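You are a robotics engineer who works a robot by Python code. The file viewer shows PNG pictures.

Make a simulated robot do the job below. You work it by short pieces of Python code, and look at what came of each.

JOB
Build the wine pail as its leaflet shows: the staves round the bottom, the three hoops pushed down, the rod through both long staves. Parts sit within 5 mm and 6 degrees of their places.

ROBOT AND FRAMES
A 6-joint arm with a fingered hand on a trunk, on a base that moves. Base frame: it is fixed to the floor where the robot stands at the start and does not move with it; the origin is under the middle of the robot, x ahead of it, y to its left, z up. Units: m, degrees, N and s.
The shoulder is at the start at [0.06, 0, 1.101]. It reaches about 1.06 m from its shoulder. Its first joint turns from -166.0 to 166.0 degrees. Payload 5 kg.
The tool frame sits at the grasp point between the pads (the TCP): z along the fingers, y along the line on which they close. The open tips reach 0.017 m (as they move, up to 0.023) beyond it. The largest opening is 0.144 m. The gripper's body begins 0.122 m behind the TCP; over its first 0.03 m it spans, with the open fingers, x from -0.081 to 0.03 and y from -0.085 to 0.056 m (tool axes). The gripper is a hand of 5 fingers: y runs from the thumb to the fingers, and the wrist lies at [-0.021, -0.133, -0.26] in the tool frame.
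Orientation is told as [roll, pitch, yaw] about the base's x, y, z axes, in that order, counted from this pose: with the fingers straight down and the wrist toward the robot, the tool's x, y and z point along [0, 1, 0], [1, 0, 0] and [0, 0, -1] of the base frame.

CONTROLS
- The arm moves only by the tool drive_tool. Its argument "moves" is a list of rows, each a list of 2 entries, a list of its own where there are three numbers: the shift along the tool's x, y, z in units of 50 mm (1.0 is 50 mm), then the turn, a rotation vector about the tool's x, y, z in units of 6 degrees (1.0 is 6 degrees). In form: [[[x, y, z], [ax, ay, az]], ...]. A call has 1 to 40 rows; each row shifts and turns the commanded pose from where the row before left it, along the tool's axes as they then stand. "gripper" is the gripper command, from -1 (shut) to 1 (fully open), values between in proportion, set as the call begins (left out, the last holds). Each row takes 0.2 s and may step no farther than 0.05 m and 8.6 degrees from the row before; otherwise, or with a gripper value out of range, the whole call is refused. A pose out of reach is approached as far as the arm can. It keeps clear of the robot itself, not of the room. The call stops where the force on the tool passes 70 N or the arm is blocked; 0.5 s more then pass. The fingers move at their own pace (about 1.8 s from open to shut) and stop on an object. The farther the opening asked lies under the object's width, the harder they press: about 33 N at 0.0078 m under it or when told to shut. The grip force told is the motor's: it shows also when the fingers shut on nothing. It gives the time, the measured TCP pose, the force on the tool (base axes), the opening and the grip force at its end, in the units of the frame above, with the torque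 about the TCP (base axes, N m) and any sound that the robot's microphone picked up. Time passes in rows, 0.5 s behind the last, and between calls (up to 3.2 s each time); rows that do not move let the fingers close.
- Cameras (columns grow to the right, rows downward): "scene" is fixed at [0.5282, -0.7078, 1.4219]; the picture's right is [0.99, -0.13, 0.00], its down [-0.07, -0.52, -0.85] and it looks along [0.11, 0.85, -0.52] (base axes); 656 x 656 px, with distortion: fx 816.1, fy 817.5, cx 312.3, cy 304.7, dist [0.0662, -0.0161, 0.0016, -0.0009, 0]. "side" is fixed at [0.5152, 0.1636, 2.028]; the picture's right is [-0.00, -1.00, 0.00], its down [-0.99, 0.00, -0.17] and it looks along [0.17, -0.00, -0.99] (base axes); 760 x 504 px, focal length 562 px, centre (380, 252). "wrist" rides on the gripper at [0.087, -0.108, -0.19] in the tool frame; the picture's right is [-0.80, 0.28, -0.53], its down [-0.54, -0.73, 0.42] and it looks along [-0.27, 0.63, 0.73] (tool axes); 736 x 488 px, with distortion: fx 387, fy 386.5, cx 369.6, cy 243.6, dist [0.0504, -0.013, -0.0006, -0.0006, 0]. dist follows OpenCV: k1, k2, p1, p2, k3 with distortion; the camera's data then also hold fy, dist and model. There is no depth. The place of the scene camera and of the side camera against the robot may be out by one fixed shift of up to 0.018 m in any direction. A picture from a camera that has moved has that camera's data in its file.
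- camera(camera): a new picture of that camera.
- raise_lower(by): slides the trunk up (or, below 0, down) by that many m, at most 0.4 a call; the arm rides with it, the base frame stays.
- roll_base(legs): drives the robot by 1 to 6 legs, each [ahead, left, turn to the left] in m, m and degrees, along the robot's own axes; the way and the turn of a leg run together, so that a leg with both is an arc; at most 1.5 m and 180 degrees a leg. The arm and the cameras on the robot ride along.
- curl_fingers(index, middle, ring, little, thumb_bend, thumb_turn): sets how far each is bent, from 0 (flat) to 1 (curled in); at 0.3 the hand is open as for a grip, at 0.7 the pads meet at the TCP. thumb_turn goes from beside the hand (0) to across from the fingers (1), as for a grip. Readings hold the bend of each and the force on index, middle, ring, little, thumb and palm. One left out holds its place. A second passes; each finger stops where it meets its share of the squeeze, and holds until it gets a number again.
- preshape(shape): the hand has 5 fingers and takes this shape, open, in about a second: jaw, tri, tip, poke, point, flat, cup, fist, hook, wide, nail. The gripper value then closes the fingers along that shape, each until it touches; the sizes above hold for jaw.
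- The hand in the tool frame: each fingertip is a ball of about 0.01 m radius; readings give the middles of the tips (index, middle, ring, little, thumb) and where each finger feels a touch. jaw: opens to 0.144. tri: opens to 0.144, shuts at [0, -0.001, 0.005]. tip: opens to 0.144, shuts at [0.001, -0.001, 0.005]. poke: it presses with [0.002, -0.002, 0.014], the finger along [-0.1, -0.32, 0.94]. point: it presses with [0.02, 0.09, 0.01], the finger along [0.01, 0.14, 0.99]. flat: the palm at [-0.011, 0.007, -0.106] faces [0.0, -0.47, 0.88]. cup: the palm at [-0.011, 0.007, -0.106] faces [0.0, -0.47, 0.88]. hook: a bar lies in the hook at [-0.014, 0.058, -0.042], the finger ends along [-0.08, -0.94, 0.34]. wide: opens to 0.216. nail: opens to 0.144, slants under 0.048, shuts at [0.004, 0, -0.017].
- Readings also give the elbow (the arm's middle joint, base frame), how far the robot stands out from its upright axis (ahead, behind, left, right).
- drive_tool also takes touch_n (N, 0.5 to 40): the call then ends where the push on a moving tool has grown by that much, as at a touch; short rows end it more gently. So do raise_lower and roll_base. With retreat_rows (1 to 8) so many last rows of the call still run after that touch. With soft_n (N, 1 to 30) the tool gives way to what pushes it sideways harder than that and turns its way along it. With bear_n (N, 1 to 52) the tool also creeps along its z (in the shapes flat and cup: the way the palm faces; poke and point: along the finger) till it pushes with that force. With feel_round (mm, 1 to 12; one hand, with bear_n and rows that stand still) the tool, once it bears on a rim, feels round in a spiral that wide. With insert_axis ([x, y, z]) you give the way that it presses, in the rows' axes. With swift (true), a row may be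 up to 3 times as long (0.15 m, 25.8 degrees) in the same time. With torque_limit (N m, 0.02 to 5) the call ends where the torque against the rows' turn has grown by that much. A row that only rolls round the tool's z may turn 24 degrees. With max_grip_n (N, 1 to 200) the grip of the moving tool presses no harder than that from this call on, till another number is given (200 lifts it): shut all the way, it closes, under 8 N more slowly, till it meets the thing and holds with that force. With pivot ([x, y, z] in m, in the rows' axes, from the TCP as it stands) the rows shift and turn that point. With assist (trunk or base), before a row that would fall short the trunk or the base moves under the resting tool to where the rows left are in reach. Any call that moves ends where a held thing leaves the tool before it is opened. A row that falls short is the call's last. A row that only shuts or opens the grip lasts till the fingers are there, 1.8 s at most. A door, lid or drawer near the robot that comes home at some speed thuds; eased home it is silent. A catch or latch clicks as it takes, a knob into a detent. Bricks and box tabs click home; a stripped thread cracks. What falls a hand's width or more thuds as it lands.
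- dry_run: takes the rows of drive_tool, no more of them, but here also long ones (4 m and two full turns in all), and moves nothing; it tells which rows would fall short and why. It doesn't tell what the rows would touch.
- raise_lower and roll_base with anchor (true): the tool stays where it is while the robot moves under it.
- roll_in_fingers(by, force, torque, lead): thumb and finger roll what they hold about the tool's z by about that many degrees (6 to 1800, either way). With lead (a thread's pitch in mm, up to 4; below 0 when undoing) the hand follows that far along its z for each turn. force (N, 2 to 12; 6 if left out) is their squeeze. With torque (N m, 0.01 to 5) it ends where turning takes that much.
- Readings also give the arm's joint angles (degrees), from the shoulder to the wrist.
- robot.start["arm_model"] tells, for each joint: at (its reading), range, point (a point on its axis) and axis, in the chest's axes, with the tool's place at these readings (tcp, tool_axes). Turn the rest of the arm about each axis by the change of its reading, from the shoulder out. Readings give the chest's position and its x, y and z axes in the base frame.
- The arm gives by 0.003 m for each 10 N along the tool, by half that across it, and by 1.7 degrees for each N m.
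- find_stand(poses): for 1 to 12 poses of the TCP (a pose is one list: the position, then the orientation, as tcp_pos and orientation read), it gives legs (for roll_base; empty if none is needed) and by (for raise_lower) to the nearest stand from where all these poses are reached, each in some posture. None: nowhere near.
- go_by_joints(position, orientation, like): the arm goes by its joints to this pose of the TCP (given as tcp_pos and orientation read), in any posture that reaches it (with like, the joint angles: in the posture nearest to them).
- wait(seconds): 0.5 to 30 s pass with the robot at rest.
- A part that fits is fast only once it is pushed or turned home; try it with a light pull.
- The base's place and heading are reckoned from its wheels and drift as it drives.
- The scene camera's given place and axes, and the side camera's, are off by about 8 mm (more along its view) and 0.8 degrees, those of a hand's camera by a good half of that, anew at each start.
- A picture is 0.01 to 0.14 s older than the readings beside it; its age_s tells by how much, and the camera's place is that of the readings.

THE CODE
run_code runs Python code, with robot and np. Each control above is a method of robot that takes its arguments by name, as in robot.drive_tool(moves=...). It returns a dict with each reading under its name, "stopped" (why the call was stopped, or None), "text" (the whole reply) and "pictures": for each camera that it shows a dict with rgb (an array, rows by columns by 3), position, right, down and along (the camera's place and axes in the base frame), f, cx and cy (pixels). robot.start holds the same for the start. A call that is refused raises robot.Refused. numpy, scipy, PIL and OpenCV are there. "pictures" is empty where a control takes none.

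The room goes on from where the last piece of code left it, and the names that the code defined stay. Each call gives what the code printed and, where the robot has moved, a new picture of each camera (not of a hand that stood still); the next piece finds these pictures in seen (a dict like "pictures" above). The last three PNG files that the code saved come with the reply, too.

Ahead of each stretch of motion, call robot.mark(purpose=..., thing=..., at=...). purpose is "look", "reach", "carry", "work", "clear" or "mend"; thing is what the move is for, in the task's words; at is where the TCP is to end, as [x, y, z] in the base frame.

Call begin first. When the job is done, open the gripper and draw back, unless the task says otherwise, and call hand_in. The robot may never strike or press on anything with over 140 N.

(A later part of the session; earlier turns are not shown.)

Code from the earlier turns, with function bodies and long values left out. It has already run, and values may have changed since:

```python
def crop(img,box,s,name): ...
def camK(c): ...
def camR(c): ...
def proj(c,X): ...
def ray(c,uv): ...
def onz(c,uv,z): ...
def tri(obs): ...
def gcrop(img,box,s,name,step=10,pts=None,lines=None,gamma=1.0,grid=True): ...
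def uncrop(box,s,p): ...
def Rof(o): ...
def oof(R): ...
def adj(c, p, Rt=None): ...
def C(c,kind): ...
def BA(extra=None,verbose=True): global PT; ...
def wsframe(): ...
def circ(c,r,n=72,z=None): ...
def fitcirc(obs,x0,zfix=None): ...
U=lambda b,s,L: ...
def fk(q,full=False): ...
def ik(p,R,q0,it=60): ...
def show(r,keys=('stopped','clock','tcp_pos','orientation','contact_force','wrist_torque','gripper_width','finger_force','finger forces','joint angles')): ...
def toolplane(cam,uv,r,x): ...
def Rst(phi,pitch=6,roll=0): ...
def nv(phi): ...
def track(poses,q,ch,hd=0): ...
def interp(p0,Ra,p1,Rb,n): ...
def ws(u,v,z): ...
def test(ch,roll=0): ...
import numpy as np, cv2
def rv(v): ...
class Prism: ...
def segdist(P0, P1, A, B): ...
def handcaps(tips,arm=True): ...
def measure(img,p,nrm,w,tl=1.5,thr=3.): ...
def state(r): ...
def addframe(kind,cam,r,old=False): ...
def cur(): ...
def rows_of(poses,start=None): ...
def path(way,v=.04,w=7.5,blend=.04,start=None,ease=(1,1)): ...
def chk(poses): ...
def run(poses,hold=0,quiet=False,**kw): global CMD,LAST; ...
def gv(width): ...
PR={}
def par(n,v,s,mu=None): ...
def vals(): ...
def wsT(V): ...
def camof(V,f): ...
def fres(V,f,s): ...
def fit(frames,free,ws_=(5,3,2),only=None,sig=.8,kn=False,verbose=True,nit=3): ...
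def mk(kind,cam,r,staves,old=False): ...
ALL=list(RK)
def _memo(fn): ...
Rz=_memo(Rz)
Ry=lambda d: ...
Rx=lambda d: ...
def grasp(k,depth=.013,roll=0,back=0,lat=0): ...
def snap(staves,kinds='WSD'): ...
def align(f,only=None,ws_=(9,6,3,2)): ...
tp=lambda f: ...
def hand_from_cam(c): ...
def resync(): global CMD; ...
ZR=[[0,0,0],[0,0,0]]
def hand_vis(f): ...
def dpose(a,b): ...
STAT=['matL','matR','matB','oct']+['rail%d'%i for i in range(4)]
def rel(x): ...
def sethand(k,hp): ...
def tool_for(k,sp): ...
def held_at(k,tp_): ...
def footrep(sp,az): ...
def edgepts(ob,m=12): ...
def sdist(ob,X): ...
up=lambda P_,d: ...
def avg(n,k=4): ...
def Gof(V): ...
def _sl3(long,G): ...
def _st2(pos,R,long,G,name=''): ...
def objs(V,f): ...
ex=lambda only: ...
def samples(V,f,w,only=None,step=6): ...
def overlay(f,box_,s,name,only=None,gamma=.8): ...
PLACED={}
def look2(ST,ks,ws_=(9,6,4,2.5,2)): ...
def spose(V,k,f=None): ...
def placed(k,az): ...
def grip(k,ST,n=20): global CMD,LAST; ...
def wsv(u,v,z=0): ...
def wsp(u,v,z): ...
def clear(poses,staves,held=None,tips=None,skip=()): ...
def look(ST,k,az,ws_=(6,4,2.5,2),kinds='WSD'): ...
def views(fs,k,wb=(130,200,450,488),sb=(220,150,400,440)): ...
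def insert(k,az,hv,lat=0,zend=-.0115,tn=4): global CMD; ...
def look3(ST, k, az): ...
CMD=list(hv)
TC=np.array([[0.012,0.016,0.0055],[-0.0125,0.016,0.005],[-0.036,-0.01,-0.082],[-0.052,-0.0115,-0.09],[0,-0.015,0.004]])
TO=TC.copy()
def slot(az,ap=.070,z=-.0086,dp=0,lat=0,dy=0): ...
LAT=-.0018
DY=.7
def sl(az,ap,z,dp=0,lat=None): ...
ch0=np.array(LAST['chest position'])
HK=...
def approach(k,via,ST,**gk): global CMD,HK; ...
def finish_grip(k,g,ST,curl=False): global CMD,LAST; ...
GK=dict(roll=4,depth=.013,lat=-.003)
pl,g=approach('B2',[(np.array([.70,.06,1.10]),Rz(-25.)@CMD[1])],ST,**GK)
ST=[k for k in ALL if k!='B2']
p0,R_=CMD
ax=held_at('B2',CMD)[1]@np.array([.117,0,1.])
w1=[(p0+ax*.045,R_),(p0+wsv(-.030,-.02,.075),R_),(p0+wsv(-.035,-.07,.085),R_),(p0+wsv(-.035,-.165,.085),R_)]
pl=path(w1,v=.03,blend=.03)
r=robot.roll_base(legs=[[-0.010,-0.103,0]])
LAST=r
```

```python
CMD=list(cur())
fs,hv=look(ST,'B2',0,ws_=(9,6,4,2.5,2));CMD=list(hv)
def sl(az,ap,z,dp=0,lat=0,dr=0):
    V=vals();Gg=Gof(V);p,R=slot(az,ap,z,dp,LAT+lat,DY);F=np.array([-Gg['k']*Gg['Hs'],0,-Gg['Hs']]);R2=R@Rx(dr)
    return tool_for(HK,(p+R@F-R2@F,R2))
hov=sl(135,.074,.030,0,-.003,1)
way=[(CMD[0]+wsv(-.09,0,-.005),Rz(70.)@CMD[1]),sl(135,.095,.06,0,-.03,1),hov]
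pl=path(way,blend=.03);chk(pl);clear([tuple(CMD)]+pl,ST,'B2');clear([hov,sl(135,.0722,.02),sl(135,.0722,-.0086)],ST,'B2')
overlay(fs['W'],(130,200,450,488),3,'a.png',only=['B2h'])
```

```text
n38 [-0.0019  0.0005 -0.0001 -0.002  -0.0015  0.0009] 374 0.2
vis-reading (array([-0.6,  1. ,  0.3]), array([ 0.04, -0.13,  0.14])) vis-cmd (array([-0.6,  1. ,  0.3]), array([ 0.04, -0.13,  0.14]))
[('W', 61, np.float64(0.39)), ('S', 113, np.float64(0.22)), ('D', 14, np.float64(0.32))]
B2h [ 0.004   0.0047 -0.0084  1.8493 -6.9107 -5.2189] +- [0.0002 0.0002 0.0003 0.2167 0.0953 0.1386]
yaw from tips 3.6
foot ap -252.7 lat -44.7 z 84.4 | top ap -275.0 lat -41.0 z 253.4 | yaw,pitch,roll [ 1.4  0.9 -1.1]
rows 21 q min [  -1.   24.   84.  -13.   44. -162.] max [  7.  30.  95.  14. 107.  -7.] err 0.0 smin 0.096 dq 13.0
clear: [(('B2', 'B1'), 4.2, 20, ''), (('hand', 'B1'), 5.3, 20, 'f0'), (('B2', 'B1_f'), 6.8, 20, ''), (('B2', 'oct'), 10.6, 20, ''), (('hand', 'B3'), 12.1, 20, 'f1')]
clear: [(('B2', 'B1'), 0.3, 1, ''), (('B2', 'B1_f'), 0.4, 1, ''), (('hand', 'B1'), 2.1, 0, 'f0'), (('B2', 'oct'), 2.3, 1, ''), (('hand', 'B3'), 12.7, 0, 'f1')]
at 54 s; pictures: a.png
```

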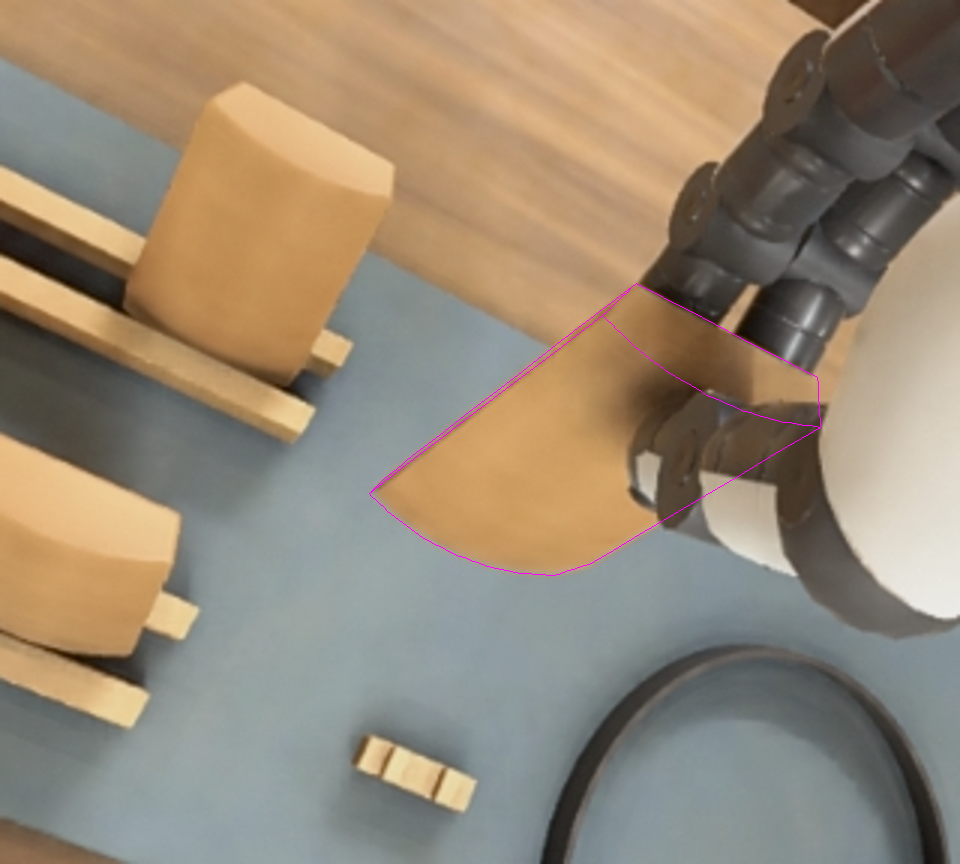

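```python
hov=sl(135,.075,.030,0,-.006,1)
way=[(CMD[0]+wsv(-.09,0,-.005),Rz(70.)@CMD[1]),sl(135,.095,.06,0,-.03,1),hov]
pl=path(way,blend=.03);run(pl)
fs,hv=look(ST,'B2',135);views(fs,'B2h',sb=(240,170,420,440))
```

```text
{'stopped': None, 'clock': 58.9, 'tcp_pos': [0.6844, 0.0206, 1.0235], 'orientation': [6.1, 7.2, 127.0], 'contact_force': [-0.5, -0.2, -0.1], 'wrist_torque': [0.02, 0.01, 0.01], 'gripper_width': 0.0069, 'finger_force': 19.6, 'finger forces': [12.9, 7.1, 0.0, 0.0, 19.9, 0.0], 'joint angles': [-1.4, 26.5, 0.0, 93.9, -9.4, 99.1, -160.6]}
   touch [[0.0115, 0.0052, 0.0057], [-0.0117, 0.0058, 0.0053], None, None, [0.0011, -0.0096, 0.0046]]
   joints allow a turn about the tool's z of [90.0, -10.0]
  off mm [0.8 0.5 0.4] deg [-0.14 -0.03 -0.04]
n41 [-0.0005  0.0002  0.      0.0007  0.0002 -0.0005] 218 0.21
vis-reading (array([-1. ,  0. ,  0.2]), array([-0.01,  0.02, -0.11])) vis-cmd (array([-0.2,  0.5,  0.5]), array([-0.16, -0.01, -0.15]))
[('W', 63, np.float64(0.33)), ('S', 112, np.float64(0.14)), ('D', 8, np.float64(0.45))]
B2h [ 0.0049  0.0042 -0.0082  2.5763 -7.2551 -5.3125] +- [0.0003 0.0003 0.0004 0.2412 0.1146 0.1534]
yaw from tips 5.4
foot ap 74.1 lat -7.0 z 30.4 | top ap 55.1 lat -9.8 z 199.8 | yaw,pitch,roll [ 1.2 -0.3  1.1]
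at 59 s; pictures: scene, wrist, side, v.png
```

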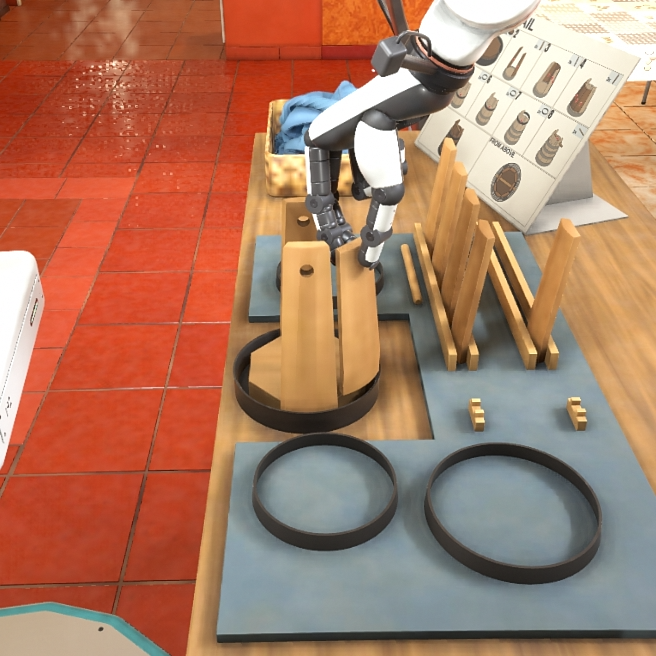

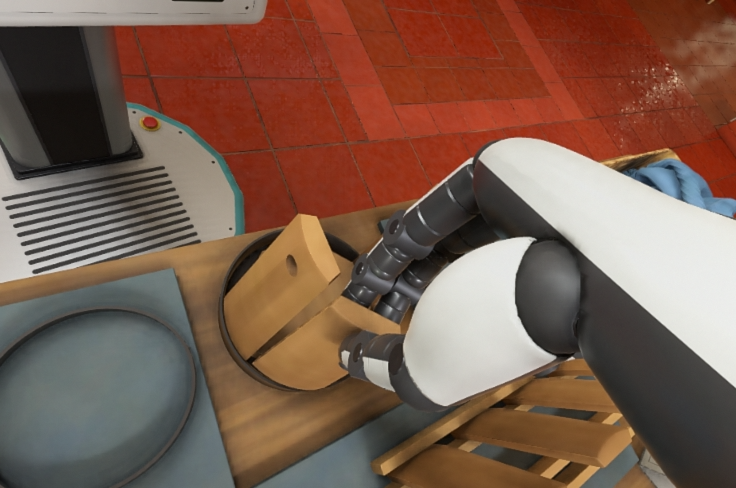

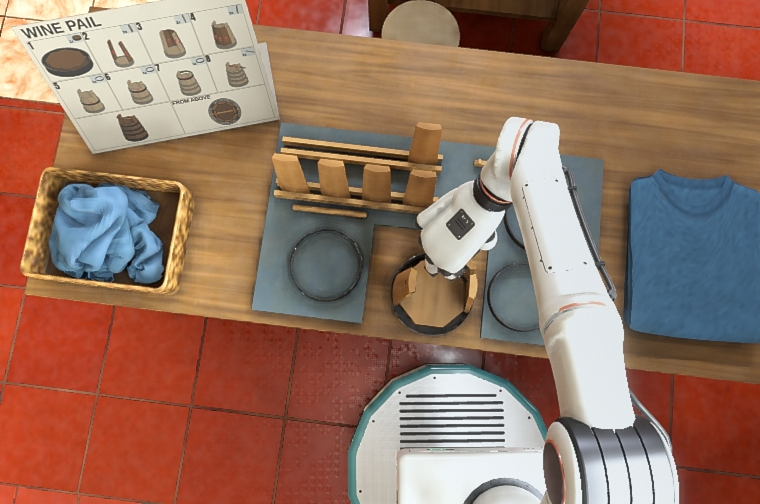

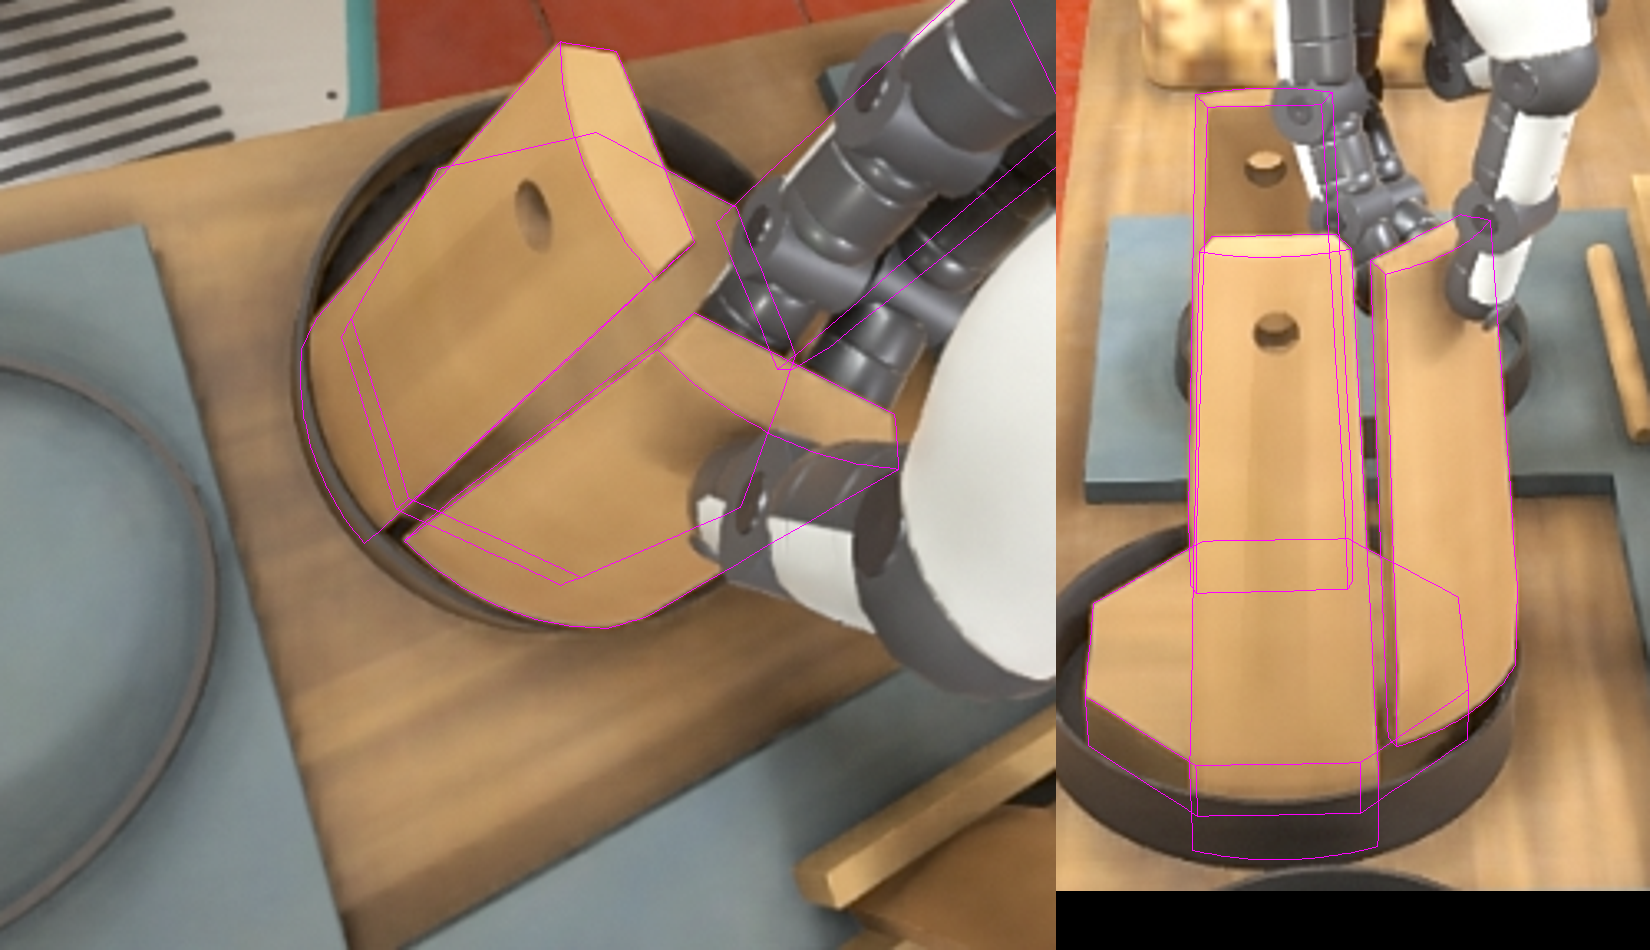

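```python
def insert2(az,hv,dr=0,lat=0,dp=0,tn=6,ap=.0722):
    global CMD
    CMD=list(hv)
    e1=sl(az,ap,.024,dp,lat,dr);e2=sl(az,ap,.004,dp*.4,lat,dr*.4);e3=sl(az,ap,-.0112,0,lat,0)
    pl=path([e1],v=.005,w=1.5,ease=(1,0))+path([e2],v=.005,start=e1,ease=(0,0))+path([e3],v=.005,start=e2,ease=(0,1))
    return run(pl,touch_n=tn)
def placed(k,az): par(k,[.0725,LAT,-.0086,DY,0,0],np.array([.0003,.003,.0004,2,2,1]));PLACED[k]=az
insert2(135,hv,dr=1,lat=-.0003)
fs,hv=look3(ST,'B2',135);views(fs,'B2',sb=(240,170,420,440))
```

```text
{'stopped': "stopped in row 12: the force on the tool changed by as much as was asked; the commanded pose now lies on the row's line, as far along as the tool got", 'clock': 62.0, 'tcp_pos': [0.6769, 0.0169, 0.9842], 'orientation': [5.3, 7.4, 126.1], 'contact_force': [0.0, 0.4, 1.3], 'wrist_torque': [0.02, -0.01, -0.01], 'gripper_width': 0.0068, 'finger_force': 20.4, 'finger forces': [14.2, 6.8, 0.1, 0.1, 21.1, 0.0], 'joint angles': [-0.8, 27.7, 0.0, 98.1, -5.5, 91.7, -159.8]}
   touch [[0.0128, 0.005, 0.0059], [-0.0129, 0.0057, 0.005], None, None, [0.0022, -0.0106, 0.0043]]
   joints allow a turn about the tool's z of [90.0, -10.0]
   stopped in row 12 the force on the tool changed by as much as was asked; the commanded pose now lies on the row's line, as far along as the tool got
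  off mm [ 1.3 -1.1  2.2] deg [-0.12  0.25 -0.15]
n44 [ 0.0004  0.001  -0.0006 -0.0024 -0.0017 -0.0009] 200 0.18
vis-cmd (array([-1.3,  0.6,  0.5]), array([0.07, 0.15, 0.  ]))
if unslipped: foot ap 72.0 lat -0.8 z -8.6 | top ap 52.7 lat -1.6 z 160.8 | yaw,pitch,roll [ 0.5 -0.2  0.3]
fit: foot ap 72.5 lat -1.6 z -9.1 | top ap 52.8 lat -1.9 z 160.2 | yaw,pitch,roll [ 1.8 -0.1  0.3]
at 62 s; pictures: scene, wrist, side, v.png
```

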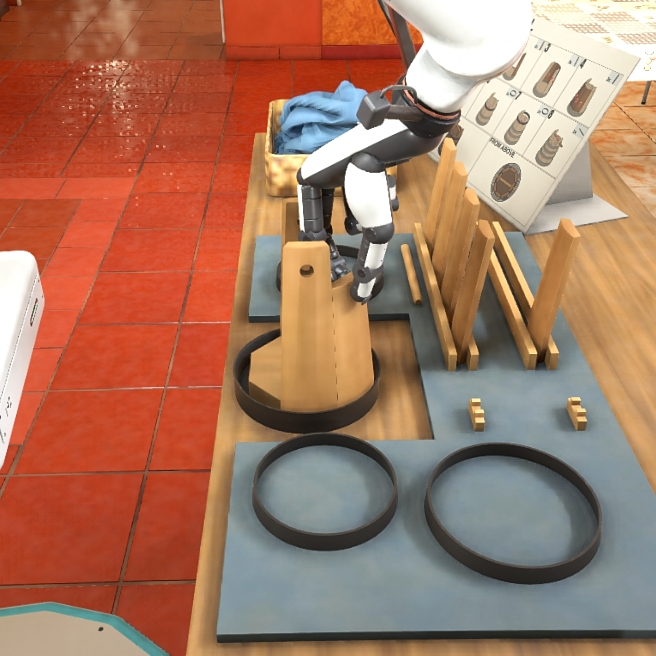

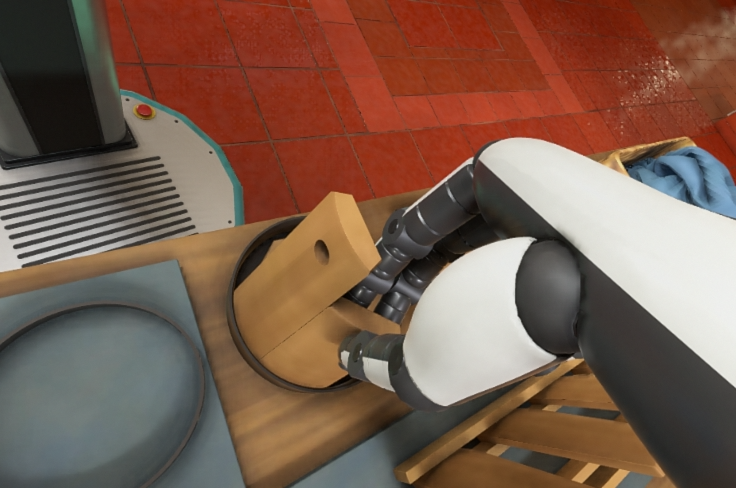

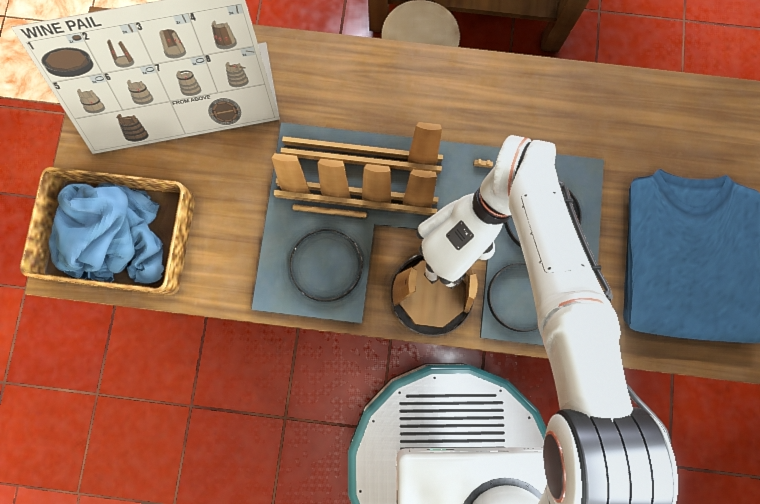

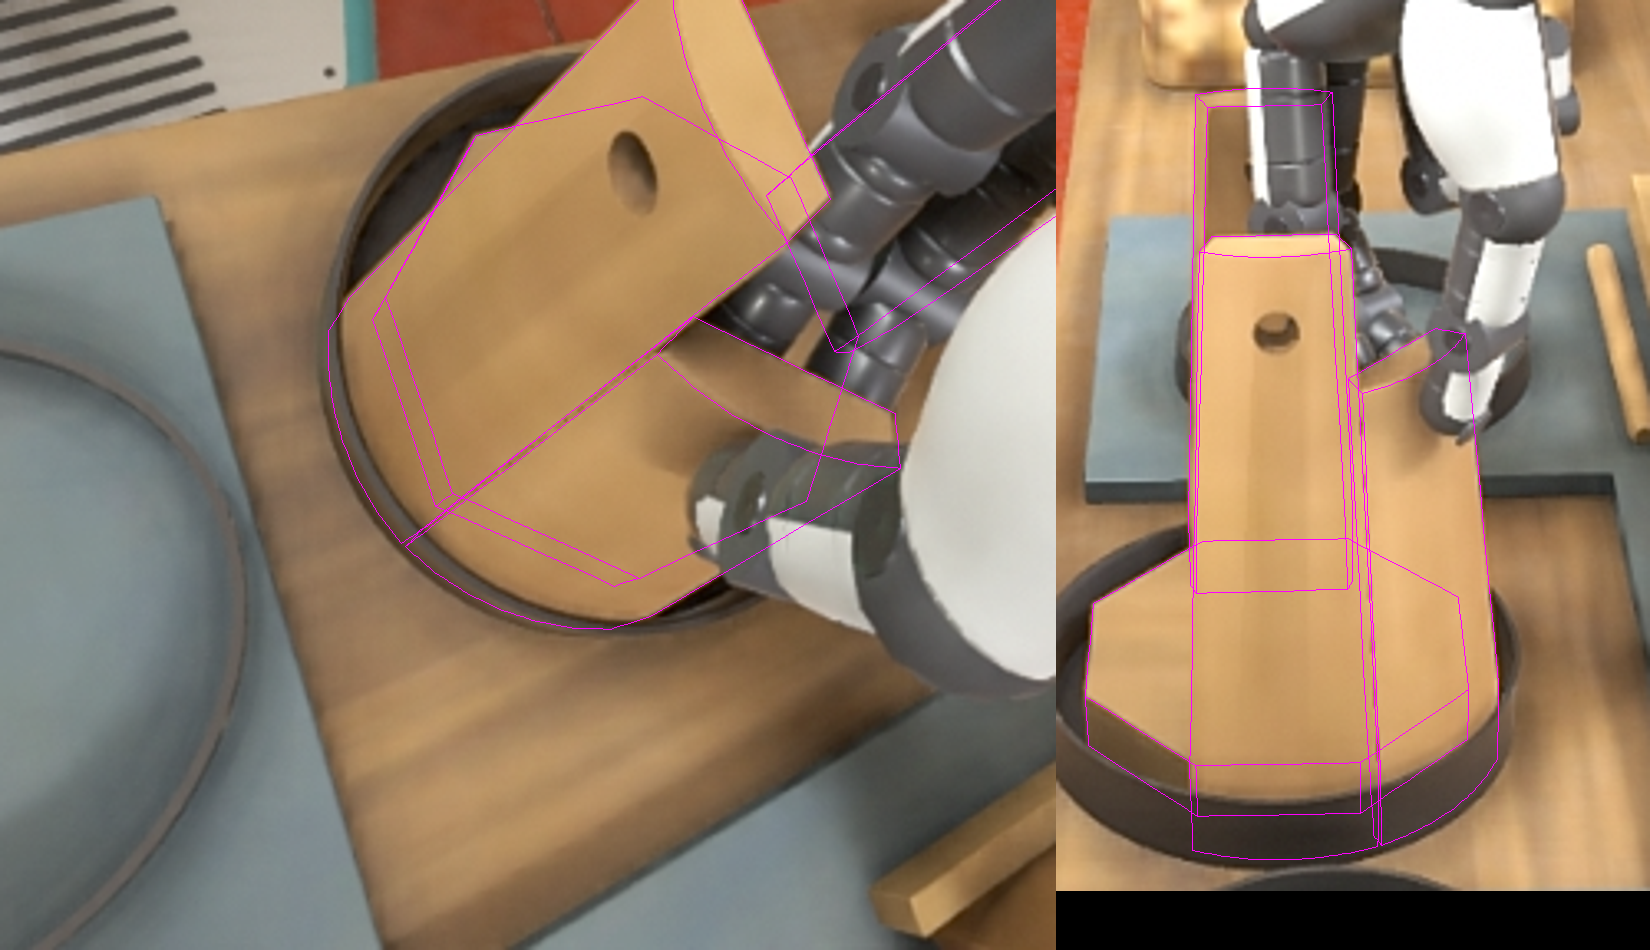

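```python
CMD=list(hv);ST=list(ALL);placed('B2',135)
def release_path(az,side=0,h=.075):
    phi=vals()['ws'][2]+az
    return [(CMD[0]+nv(phi)*.002+nv(phi+90)*side*.4+[0,0,.025],CMD[1]),(CMD[0]+nv(phi)*.002+nv(phi+90)*side+[0,0,h],CMD[1])]
TO=TC.copy();TO[:2,1]=.027;TO[4,1]=-.027
rp=release_path(135,-.003,.085)
HK='B4';GK=dict(roll=0,depth=.013,lat=.003);g=grasp(HK,**GK);pre=grasp(HK,back=.05,**GK)
pl1=path(rp,v=.03,ease=(1,0),blend=.02)
pl2=path([(np.array([.80,.04,1.09]),Rz(-68.)@CMD[1]),pre],start=rp[-1],ease=(0,1))
chk(pl1+pl2);clear([tuple(CMD)]+pl1+pl2,ST,None,TO)
robot.mark(purpose='clear',thing='short stave',at=list(map(float,rp[-1][0])))
r=robot.drive_tool(moves=[ZR],gripper=gv(.038));LAST=r;print(r['fingertips'],r['bend'])
run(pl1,quiet=True)
robot.mark(purpose='reach',thing='short stave',at=list(map(float,g[0])))
run(path([(np.array([.80,.04,1.09]),Rz(-68.)@CMD[1]),pre]))
r=robot.curl_fingers(ring=0,little=0);LAST=r;print(r['text'])
```

```text
rows 23 q min [ -10.   22.   75.  -25.   44. -161.] max [  3.  37.  98.  13. 105.  12.] err 0.0 smin 0.088 dq 14.0
clear: [(('hand', 'B3'), 5.9, 1, 'f1'), (('hand', 'B2'), 7.3, 0, 'th'), (('hand', 'B1'), 11.2, 3, 'f0')]
[[0.0128, 0.0288, 0.005], [-0.0115, 0.0293, 0.0059], [-0.036, -0.0095, -0.0787], [-0.052, -0.0107, -0.0898], [0.0003, -0.0308, 0.0039]] [0.6, 0.59, 0.95, 0.97, 0.59, 1.0]
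{'stopped': None, 'clock': 69.6, 'tcp_pos': [0.9484, 0.0763, 1.0444], 'orientation': [0.2, 7.3, -7.2], 'contact_force': [0.2, -0.8, 0.2], 'wrist_torque': [-0.01, -0.04, 0.0], 'gripper_width': 0.039, 'finger_force': 0.1, 'finger forces': [0.1, 0.0, 0.0, 0.0, 0.0, 0.0], 'joint angles': [-10.0, 36.5, 0.0, 74.8, -25.1, 47.3, 12.4]}
   joints allow a turn about the tool's z of [70.0, -80.0]
  off mm [1.7 1.5 1.6] deg [ 0.17 -0.15 -0.04]
clock: 70.9
tcp_pos: [0.9484, 0.0763, 1.0445]
orientation: [0.0, 7.1, -7.1]
contact_force: [-0.4, 0.1, 0.3]
mean force: [-0.17, -0.18, -0.08]
wrist_torque: [0.01, -0.01, -0.03]
gripper_width: 0.0455
finger_force: 0.0
shape: fingers
bend: [0.6, 0.59, 0.86, 0.88, 0.59, 1.0]
finger forces: [0.0, 0.1, 0.0, 0.0, 0.1, 0.1]
fingertips: [[0.0128, 0.0288, 0.005], [-0.0115, 0.0293, 0.0059], [-0.0384, -0.0053, -0.0563], [-0.0543, -0.0083, -0.0704], [0.0003, -0.0308, 0.0039]]
joint angles: [-10.0, 36.4, 0.0, 75.0, -25.2, 47.1, 12.5]
elbow: [0.4547, -0.0018, 1.4332]
trunk travel left (down, up): [-0.58, 0.01]
robot x, y, heading: [0.1531, -0.0433, 0.2]
stands out: [0.879, 0.319, 0.319, 0.319]
chest position: [0.1577, -0.0428, 1.1705]
chest axes: [[1.0, -0.0012, -0.0016], [0.0012, 1.0, -0.0007], [0.0016, 0.0007, 1.0]]
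at 71 s; pictures: scene, wrist, side
```

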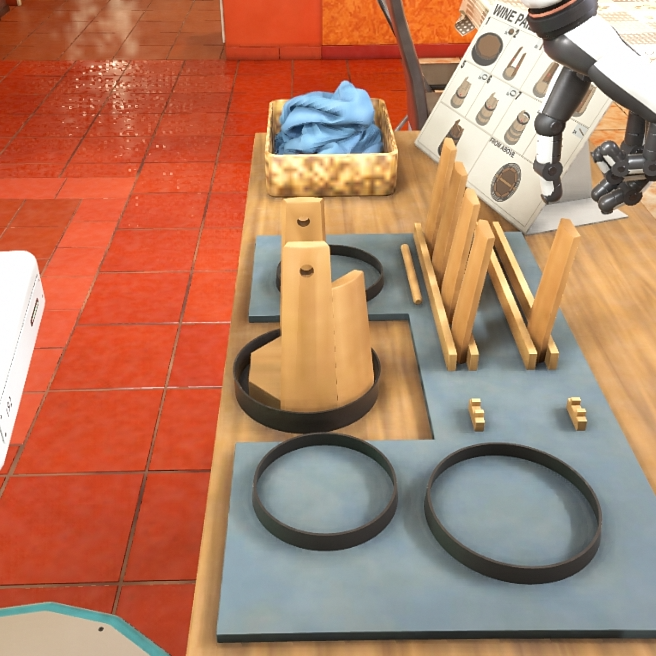

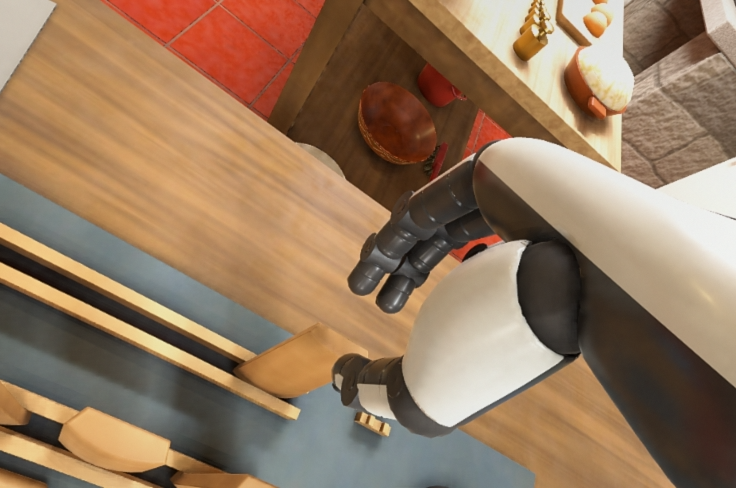

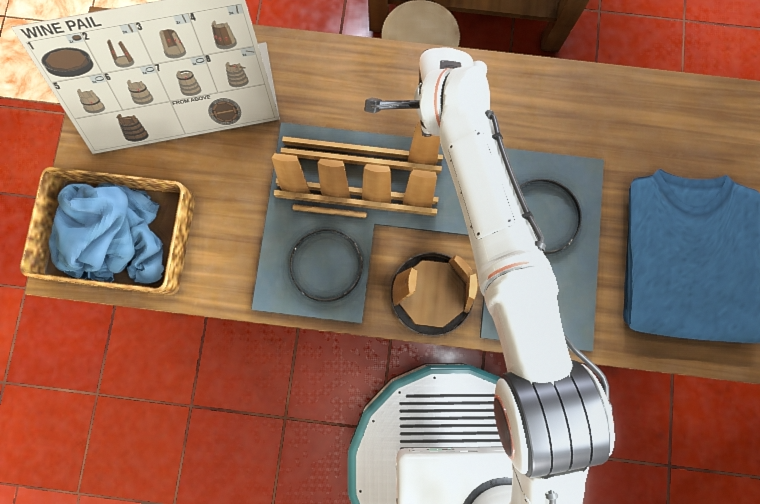

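```python
r=robot.wait(seconds=1.0);LAST=r;print(r['clock'],r['bend'],r['fingertips'],r['finger forces'])
```

```text
71.9 [0.6, 0.59, 0.78, 0.8, 0.59, 1.0] [[0.0128, 0.0288, 0.005], [-0.0115, 0.0293, 0.0059], [-0.0378, 0.0083, -0.0377], [-0.0555, 0.004, -0.0541], [0.0003, -0.0308, 0.0039]] [0.0, 0.0, 0.0, 0.0, 0.0, 0.0]
at 72 s; pictures: scene, wrist, side
```

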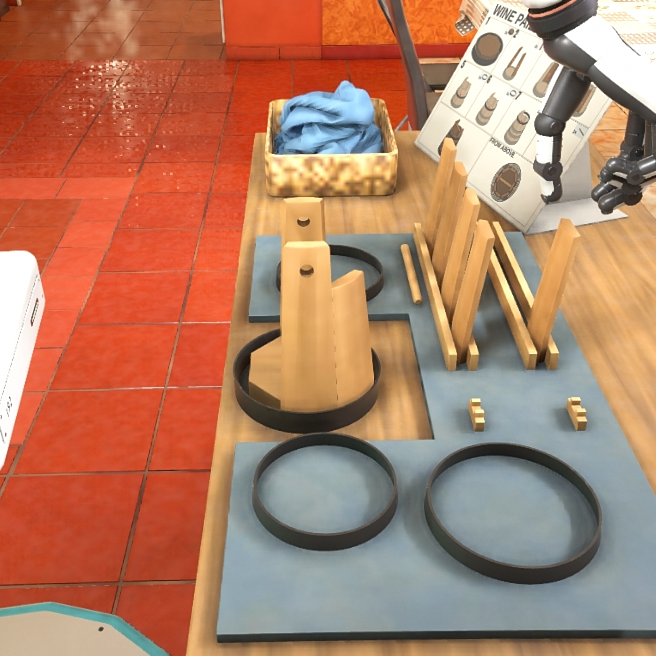

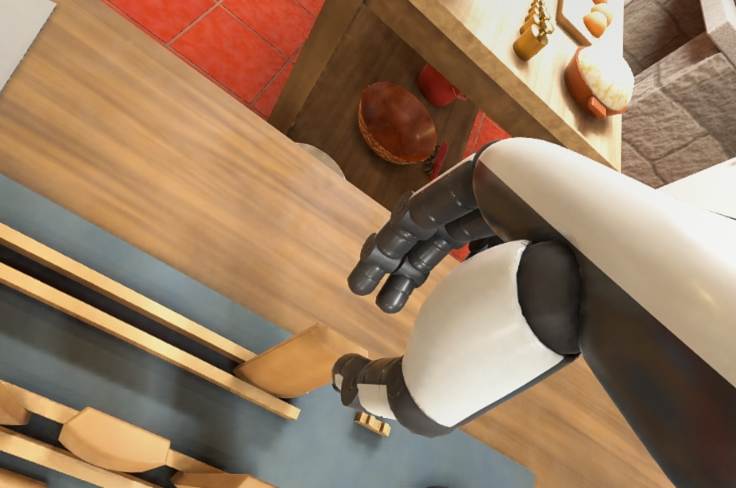

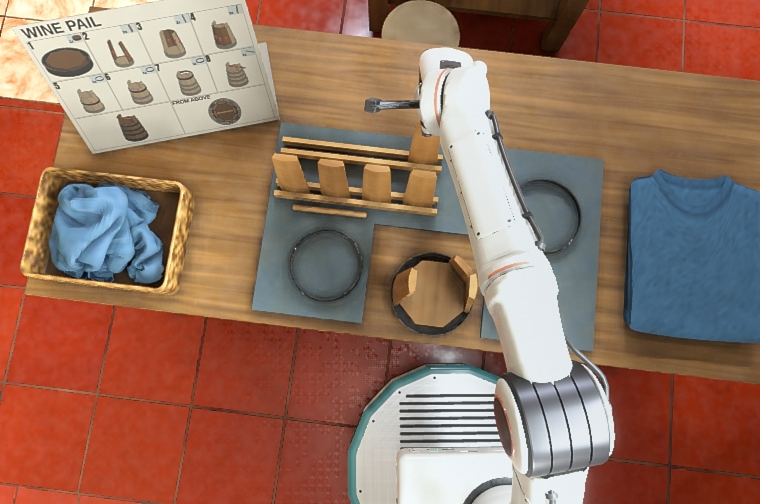

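```python
r=robot.wait(seconds=3.0);LAST=r;print(r['clock'],r['bend'],r['fingertips'],r['finger forces'])
```

```text
74.9 [0.6, 0.59, 0.3, 0.4, 0.59, 1.0] [[0.0128, 0.0288, 0.005], [-0.0115, 0.0293, 0.0059], [-0.0414, 0.085, -0.0184], [-0.0667, 0.0687, -0.038], [0.0003, -0.0308, 0.0039]] [0.0, 0.0, 0.1, 0.1, 0.0, 0.1]
at 75 s; pictures: scene, wrist, side
```

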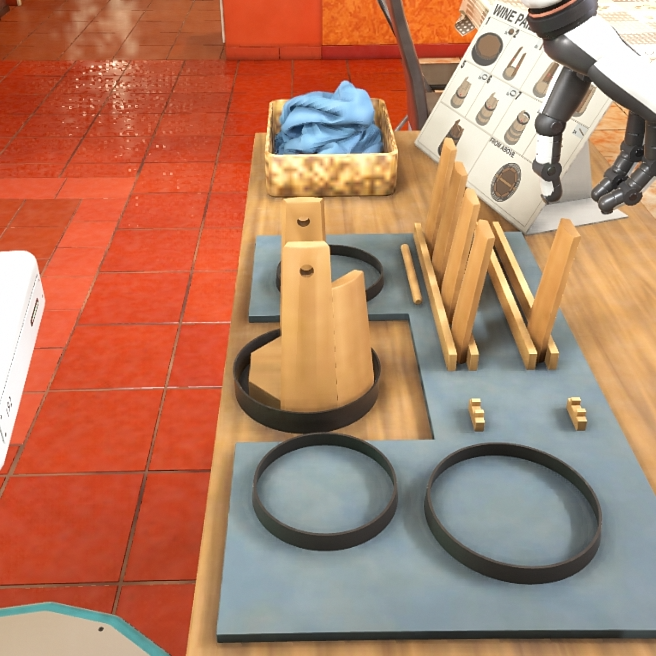

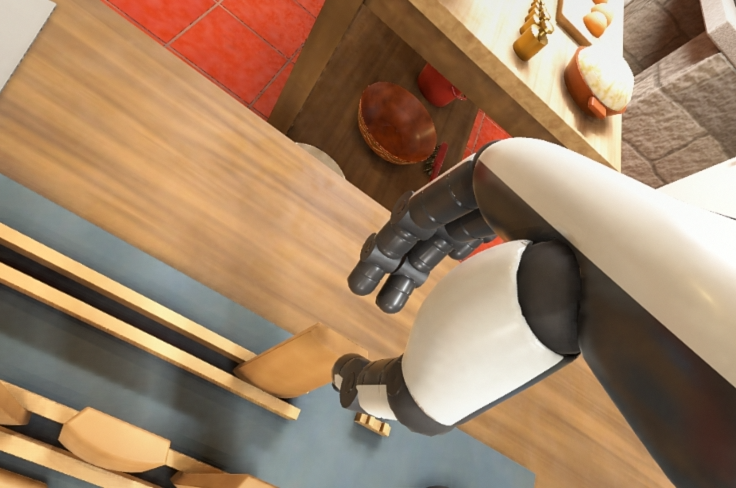

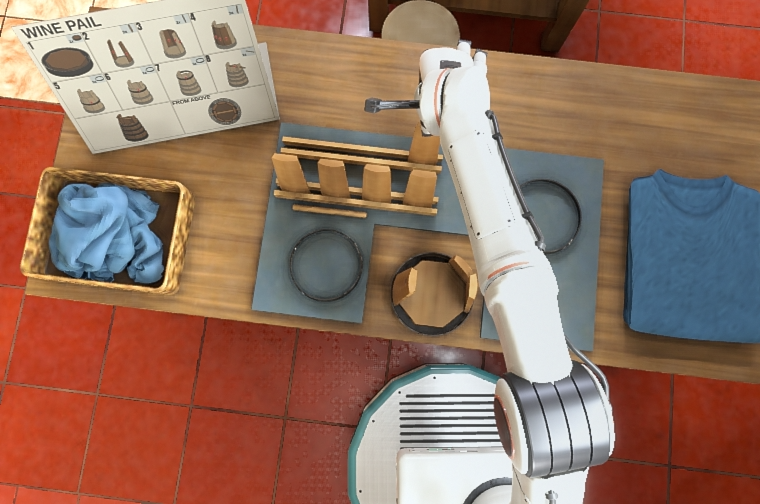

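```python
def finish_grip(k,g,ST):
    global CMD,LAST
    f=snap(ST,'W')['W'];align(f,only=STAT+[s for s in ST if s not in PLACED],ws_=(8,5,3,2));hv=hand_vis(f);print('vis-cmd',dpose(hv,CMD))
    assert np.linalg.norm(hv[0]-CMD[0])<.009
    CMD=list(hv);run(path([g],v=.02,ease=(1,1)),quiet=True)
    f=snap(ST,'W')['W'];align(f,only=STAT+[s for s in ST if s not in PLACED],ws_=(5,3,2));hv=hand_vis(f);print('vis-cmd',dpose(hv,CMD));print('in hand',sethand(k,hv));CMD=list(hv)
    r=robot.curl_fingers(index=.76,middle=.76,thumb_bend=.76)
    LAST=r;show(r);print(r['fingertips'],r['bend'])
    PR[k+'h'][0]+=[-.0005,-.0008,0,0,.3,-.7]
finish_grip('B4',g,ST)
```

```text
n47 [-0.0009  0.0007 -0.0011 -0.0023 -0.0025 -0.0005] 392 0.18
vis-cmd (array([0.5, 1.9, 0.6]), array([-0.04, -0.52,  0.12]))
n48 [-0.0006  0.0017 -0.0004 -0.0016 -0.0016 -0.0004] 429 0.17
vis-cmd (array([-0.3,  0.4,  0.6]), array([0.  , 0.06, 0.12]))
in hand [-0.0034  0.0069 -0.0083 -0.1182 -6.7549  0.02  ]
{'stopped': None, 'clock': 77.6, 'tcp_pos': [0.9396, 0.0751, 0.9947], 'orientation': [0.0, 7.8, -7.0], 'contact_force': [-0.7, -0.2, 1.6], 'wrist_torque': [0.01, 0.12, 0.04], 'gripper_width': 0.0164, 'finger_force': 17.1, 'finger forces': [8.5, 7.9, 0.0, 0.0, 17.2, 0.0], 'joint angles': [-10.0, 38.5, 0.0, 78.7, -24.7, 41.2, 15.8]}
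   mean force [-0.37, -0.13, 0.01]
   touch [[0.0105, 0.0086, 0.0018], [-0.0154, 0.0076, 0.0015], None, None, [0.0011, -0.0054, 0.0042]]
[[0.01, 0.0165, 0.0017], [-0.0152, 0.0165, 0.0014], [-0.045, 0.1158, -0.0197], [-0.0705, 0.0923, -0.041], [0.0019, -0.0138, 0.0042]] [0.7, 0.69, 0.14, 0.19, 0.68, 1.0]
at 78 s; pictures: scene, wrist, side
```

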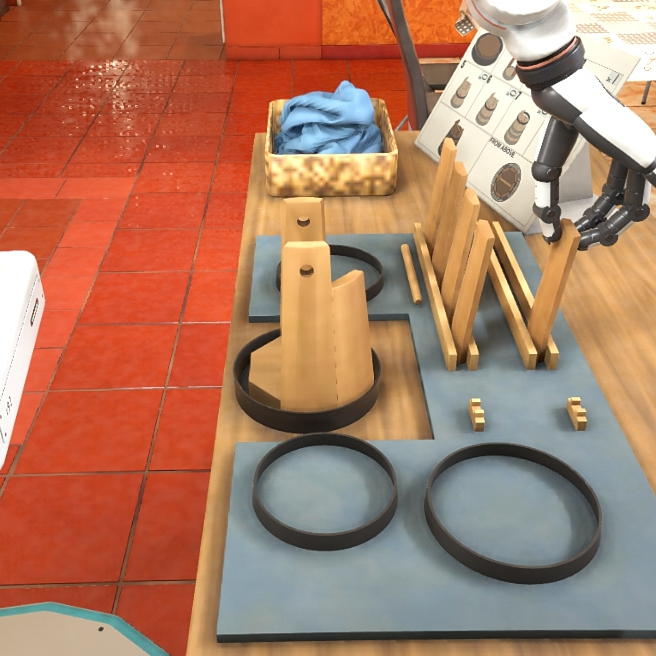

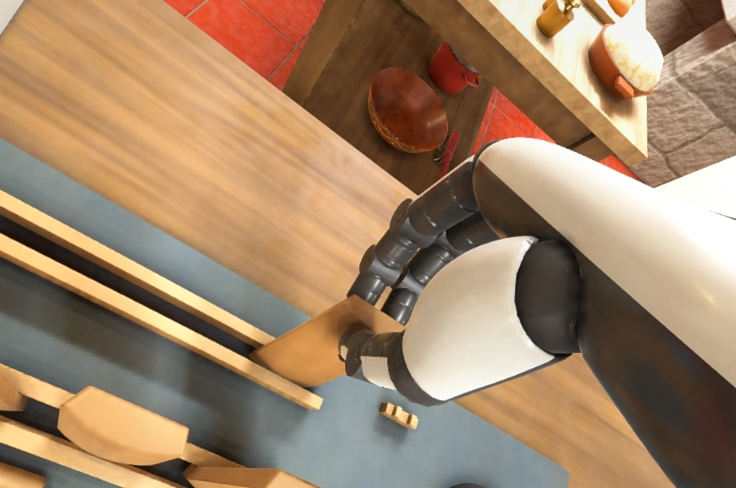

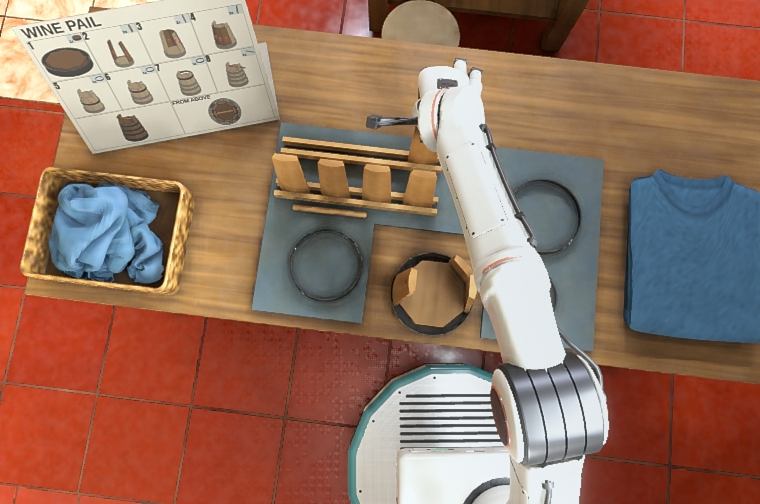

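```python
ST=[k for k in ALL if k!='B4'];p0,R_=CMD;ax=held_at('B4',CMD)[1]@np.array([.117,0,1.])
robot.mark(purpose='carry',thing='short stave',at=list(map(float,sl(-135,.0722,-.0086)[0])))
w1=[(p0+ax*.05,R_),(p0+wsv(-.015,-.06,.075),R_),(p0+wsv(-.06,-.095,.08),Rz(-12.)@R_)]
pl=path(w1,v=.03,blend=.03);chk(pl);clear([tuple(CMD)]+pl,ST,'B4')
run(pl);print(LAST['fingertips'],LAST['bend'])
fs,hv=look(ST,'B4',0,ws_=(12,8,6,4,2.5,2));views(fs,'B4h',sb=(440,100,656,400))
```

```text
rows 8 q min [-10.  21.  76. -30.  42.   6.] max [ -5.  38.  94. -22.  47.  23.] err 0.0 smin 0.086 dq 7.0
clear: [(('B4', 'rail2'), -1.4, 0, ''), (('B4', 'rail3'), 3.1, 1, ''), (('B4', 'matB'), 3.8, 0, '')]
{'stopped': None, 'clock': 79.7, 'tcp_pos': [0.8692, -0.0112, 1.0734], 'orientation': [0.3, 7.7, -19.4], 'contact_force': [0.2, 0.1, -1.5], 'wrist_torque': [-0.01, -0.02, -0.01], 'gripper_width': 0.0167, 'finger_force': 15.3, 'finger forces': [8.6, 7.0, 0.0, 0.1, 15.5, 0.0], 'joint angles': [-4.5, 21.4, 0.0, 93.4, -29.6, 45.6, 23.1]}
   touch [[0.0108, 0.0089, 0.0028], [-0.015, 0.0069, 0.001], None, None, [0.0015, -0.0066, 0.0035]]
   joints allow a turn about the tool's z of [90.0, -120.0]
  off mm [ 1.2 -1.  -0.5] deg [ 0.34  0.1  -0.37]
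[[0.01, 0.0165, 0.0017], [-0.0166, 0.0137, 0.0001], [-0.045, 0.1158, -0.0197], [-0.0705, 0.0923, -0.041], [0.0017, -0.0153, 0.004]] [0.7, 0.7, 0.13, 0.19, 0.68, 1.0]
n49 [-0.0013  0.001  -0.0007 -0.002  -0.0027 -0.0022] 363 0.14
vis-reading (array([-0.7,  0.3, -0.4]), array([-0.04, -0.17,  0.08])) vis-cmd (array([ 0.5, -0.7, -0.8]), array([ 0.3 , -0.07, -0.29]))
[('W', 44, np.float64(0.32)), ('S', 96, np.float64(0.82))]
B4h [ -0.002    0.0023  -0.0118  -7.8491 -11.9567  -0.4627] +- [0.0003 0.0003 0.0006 0.5085 0.168  0.1982]
yaw from tips -6.0
foot ap -235.8 lat -43.6 z 82.2 | top ap -243.2 lat -42.6 z 252.5 | yaw,pitch,roll [-19.5  -4.5  -1.2]
at 80 s; pictures: scene, wrist, side, v.png
```

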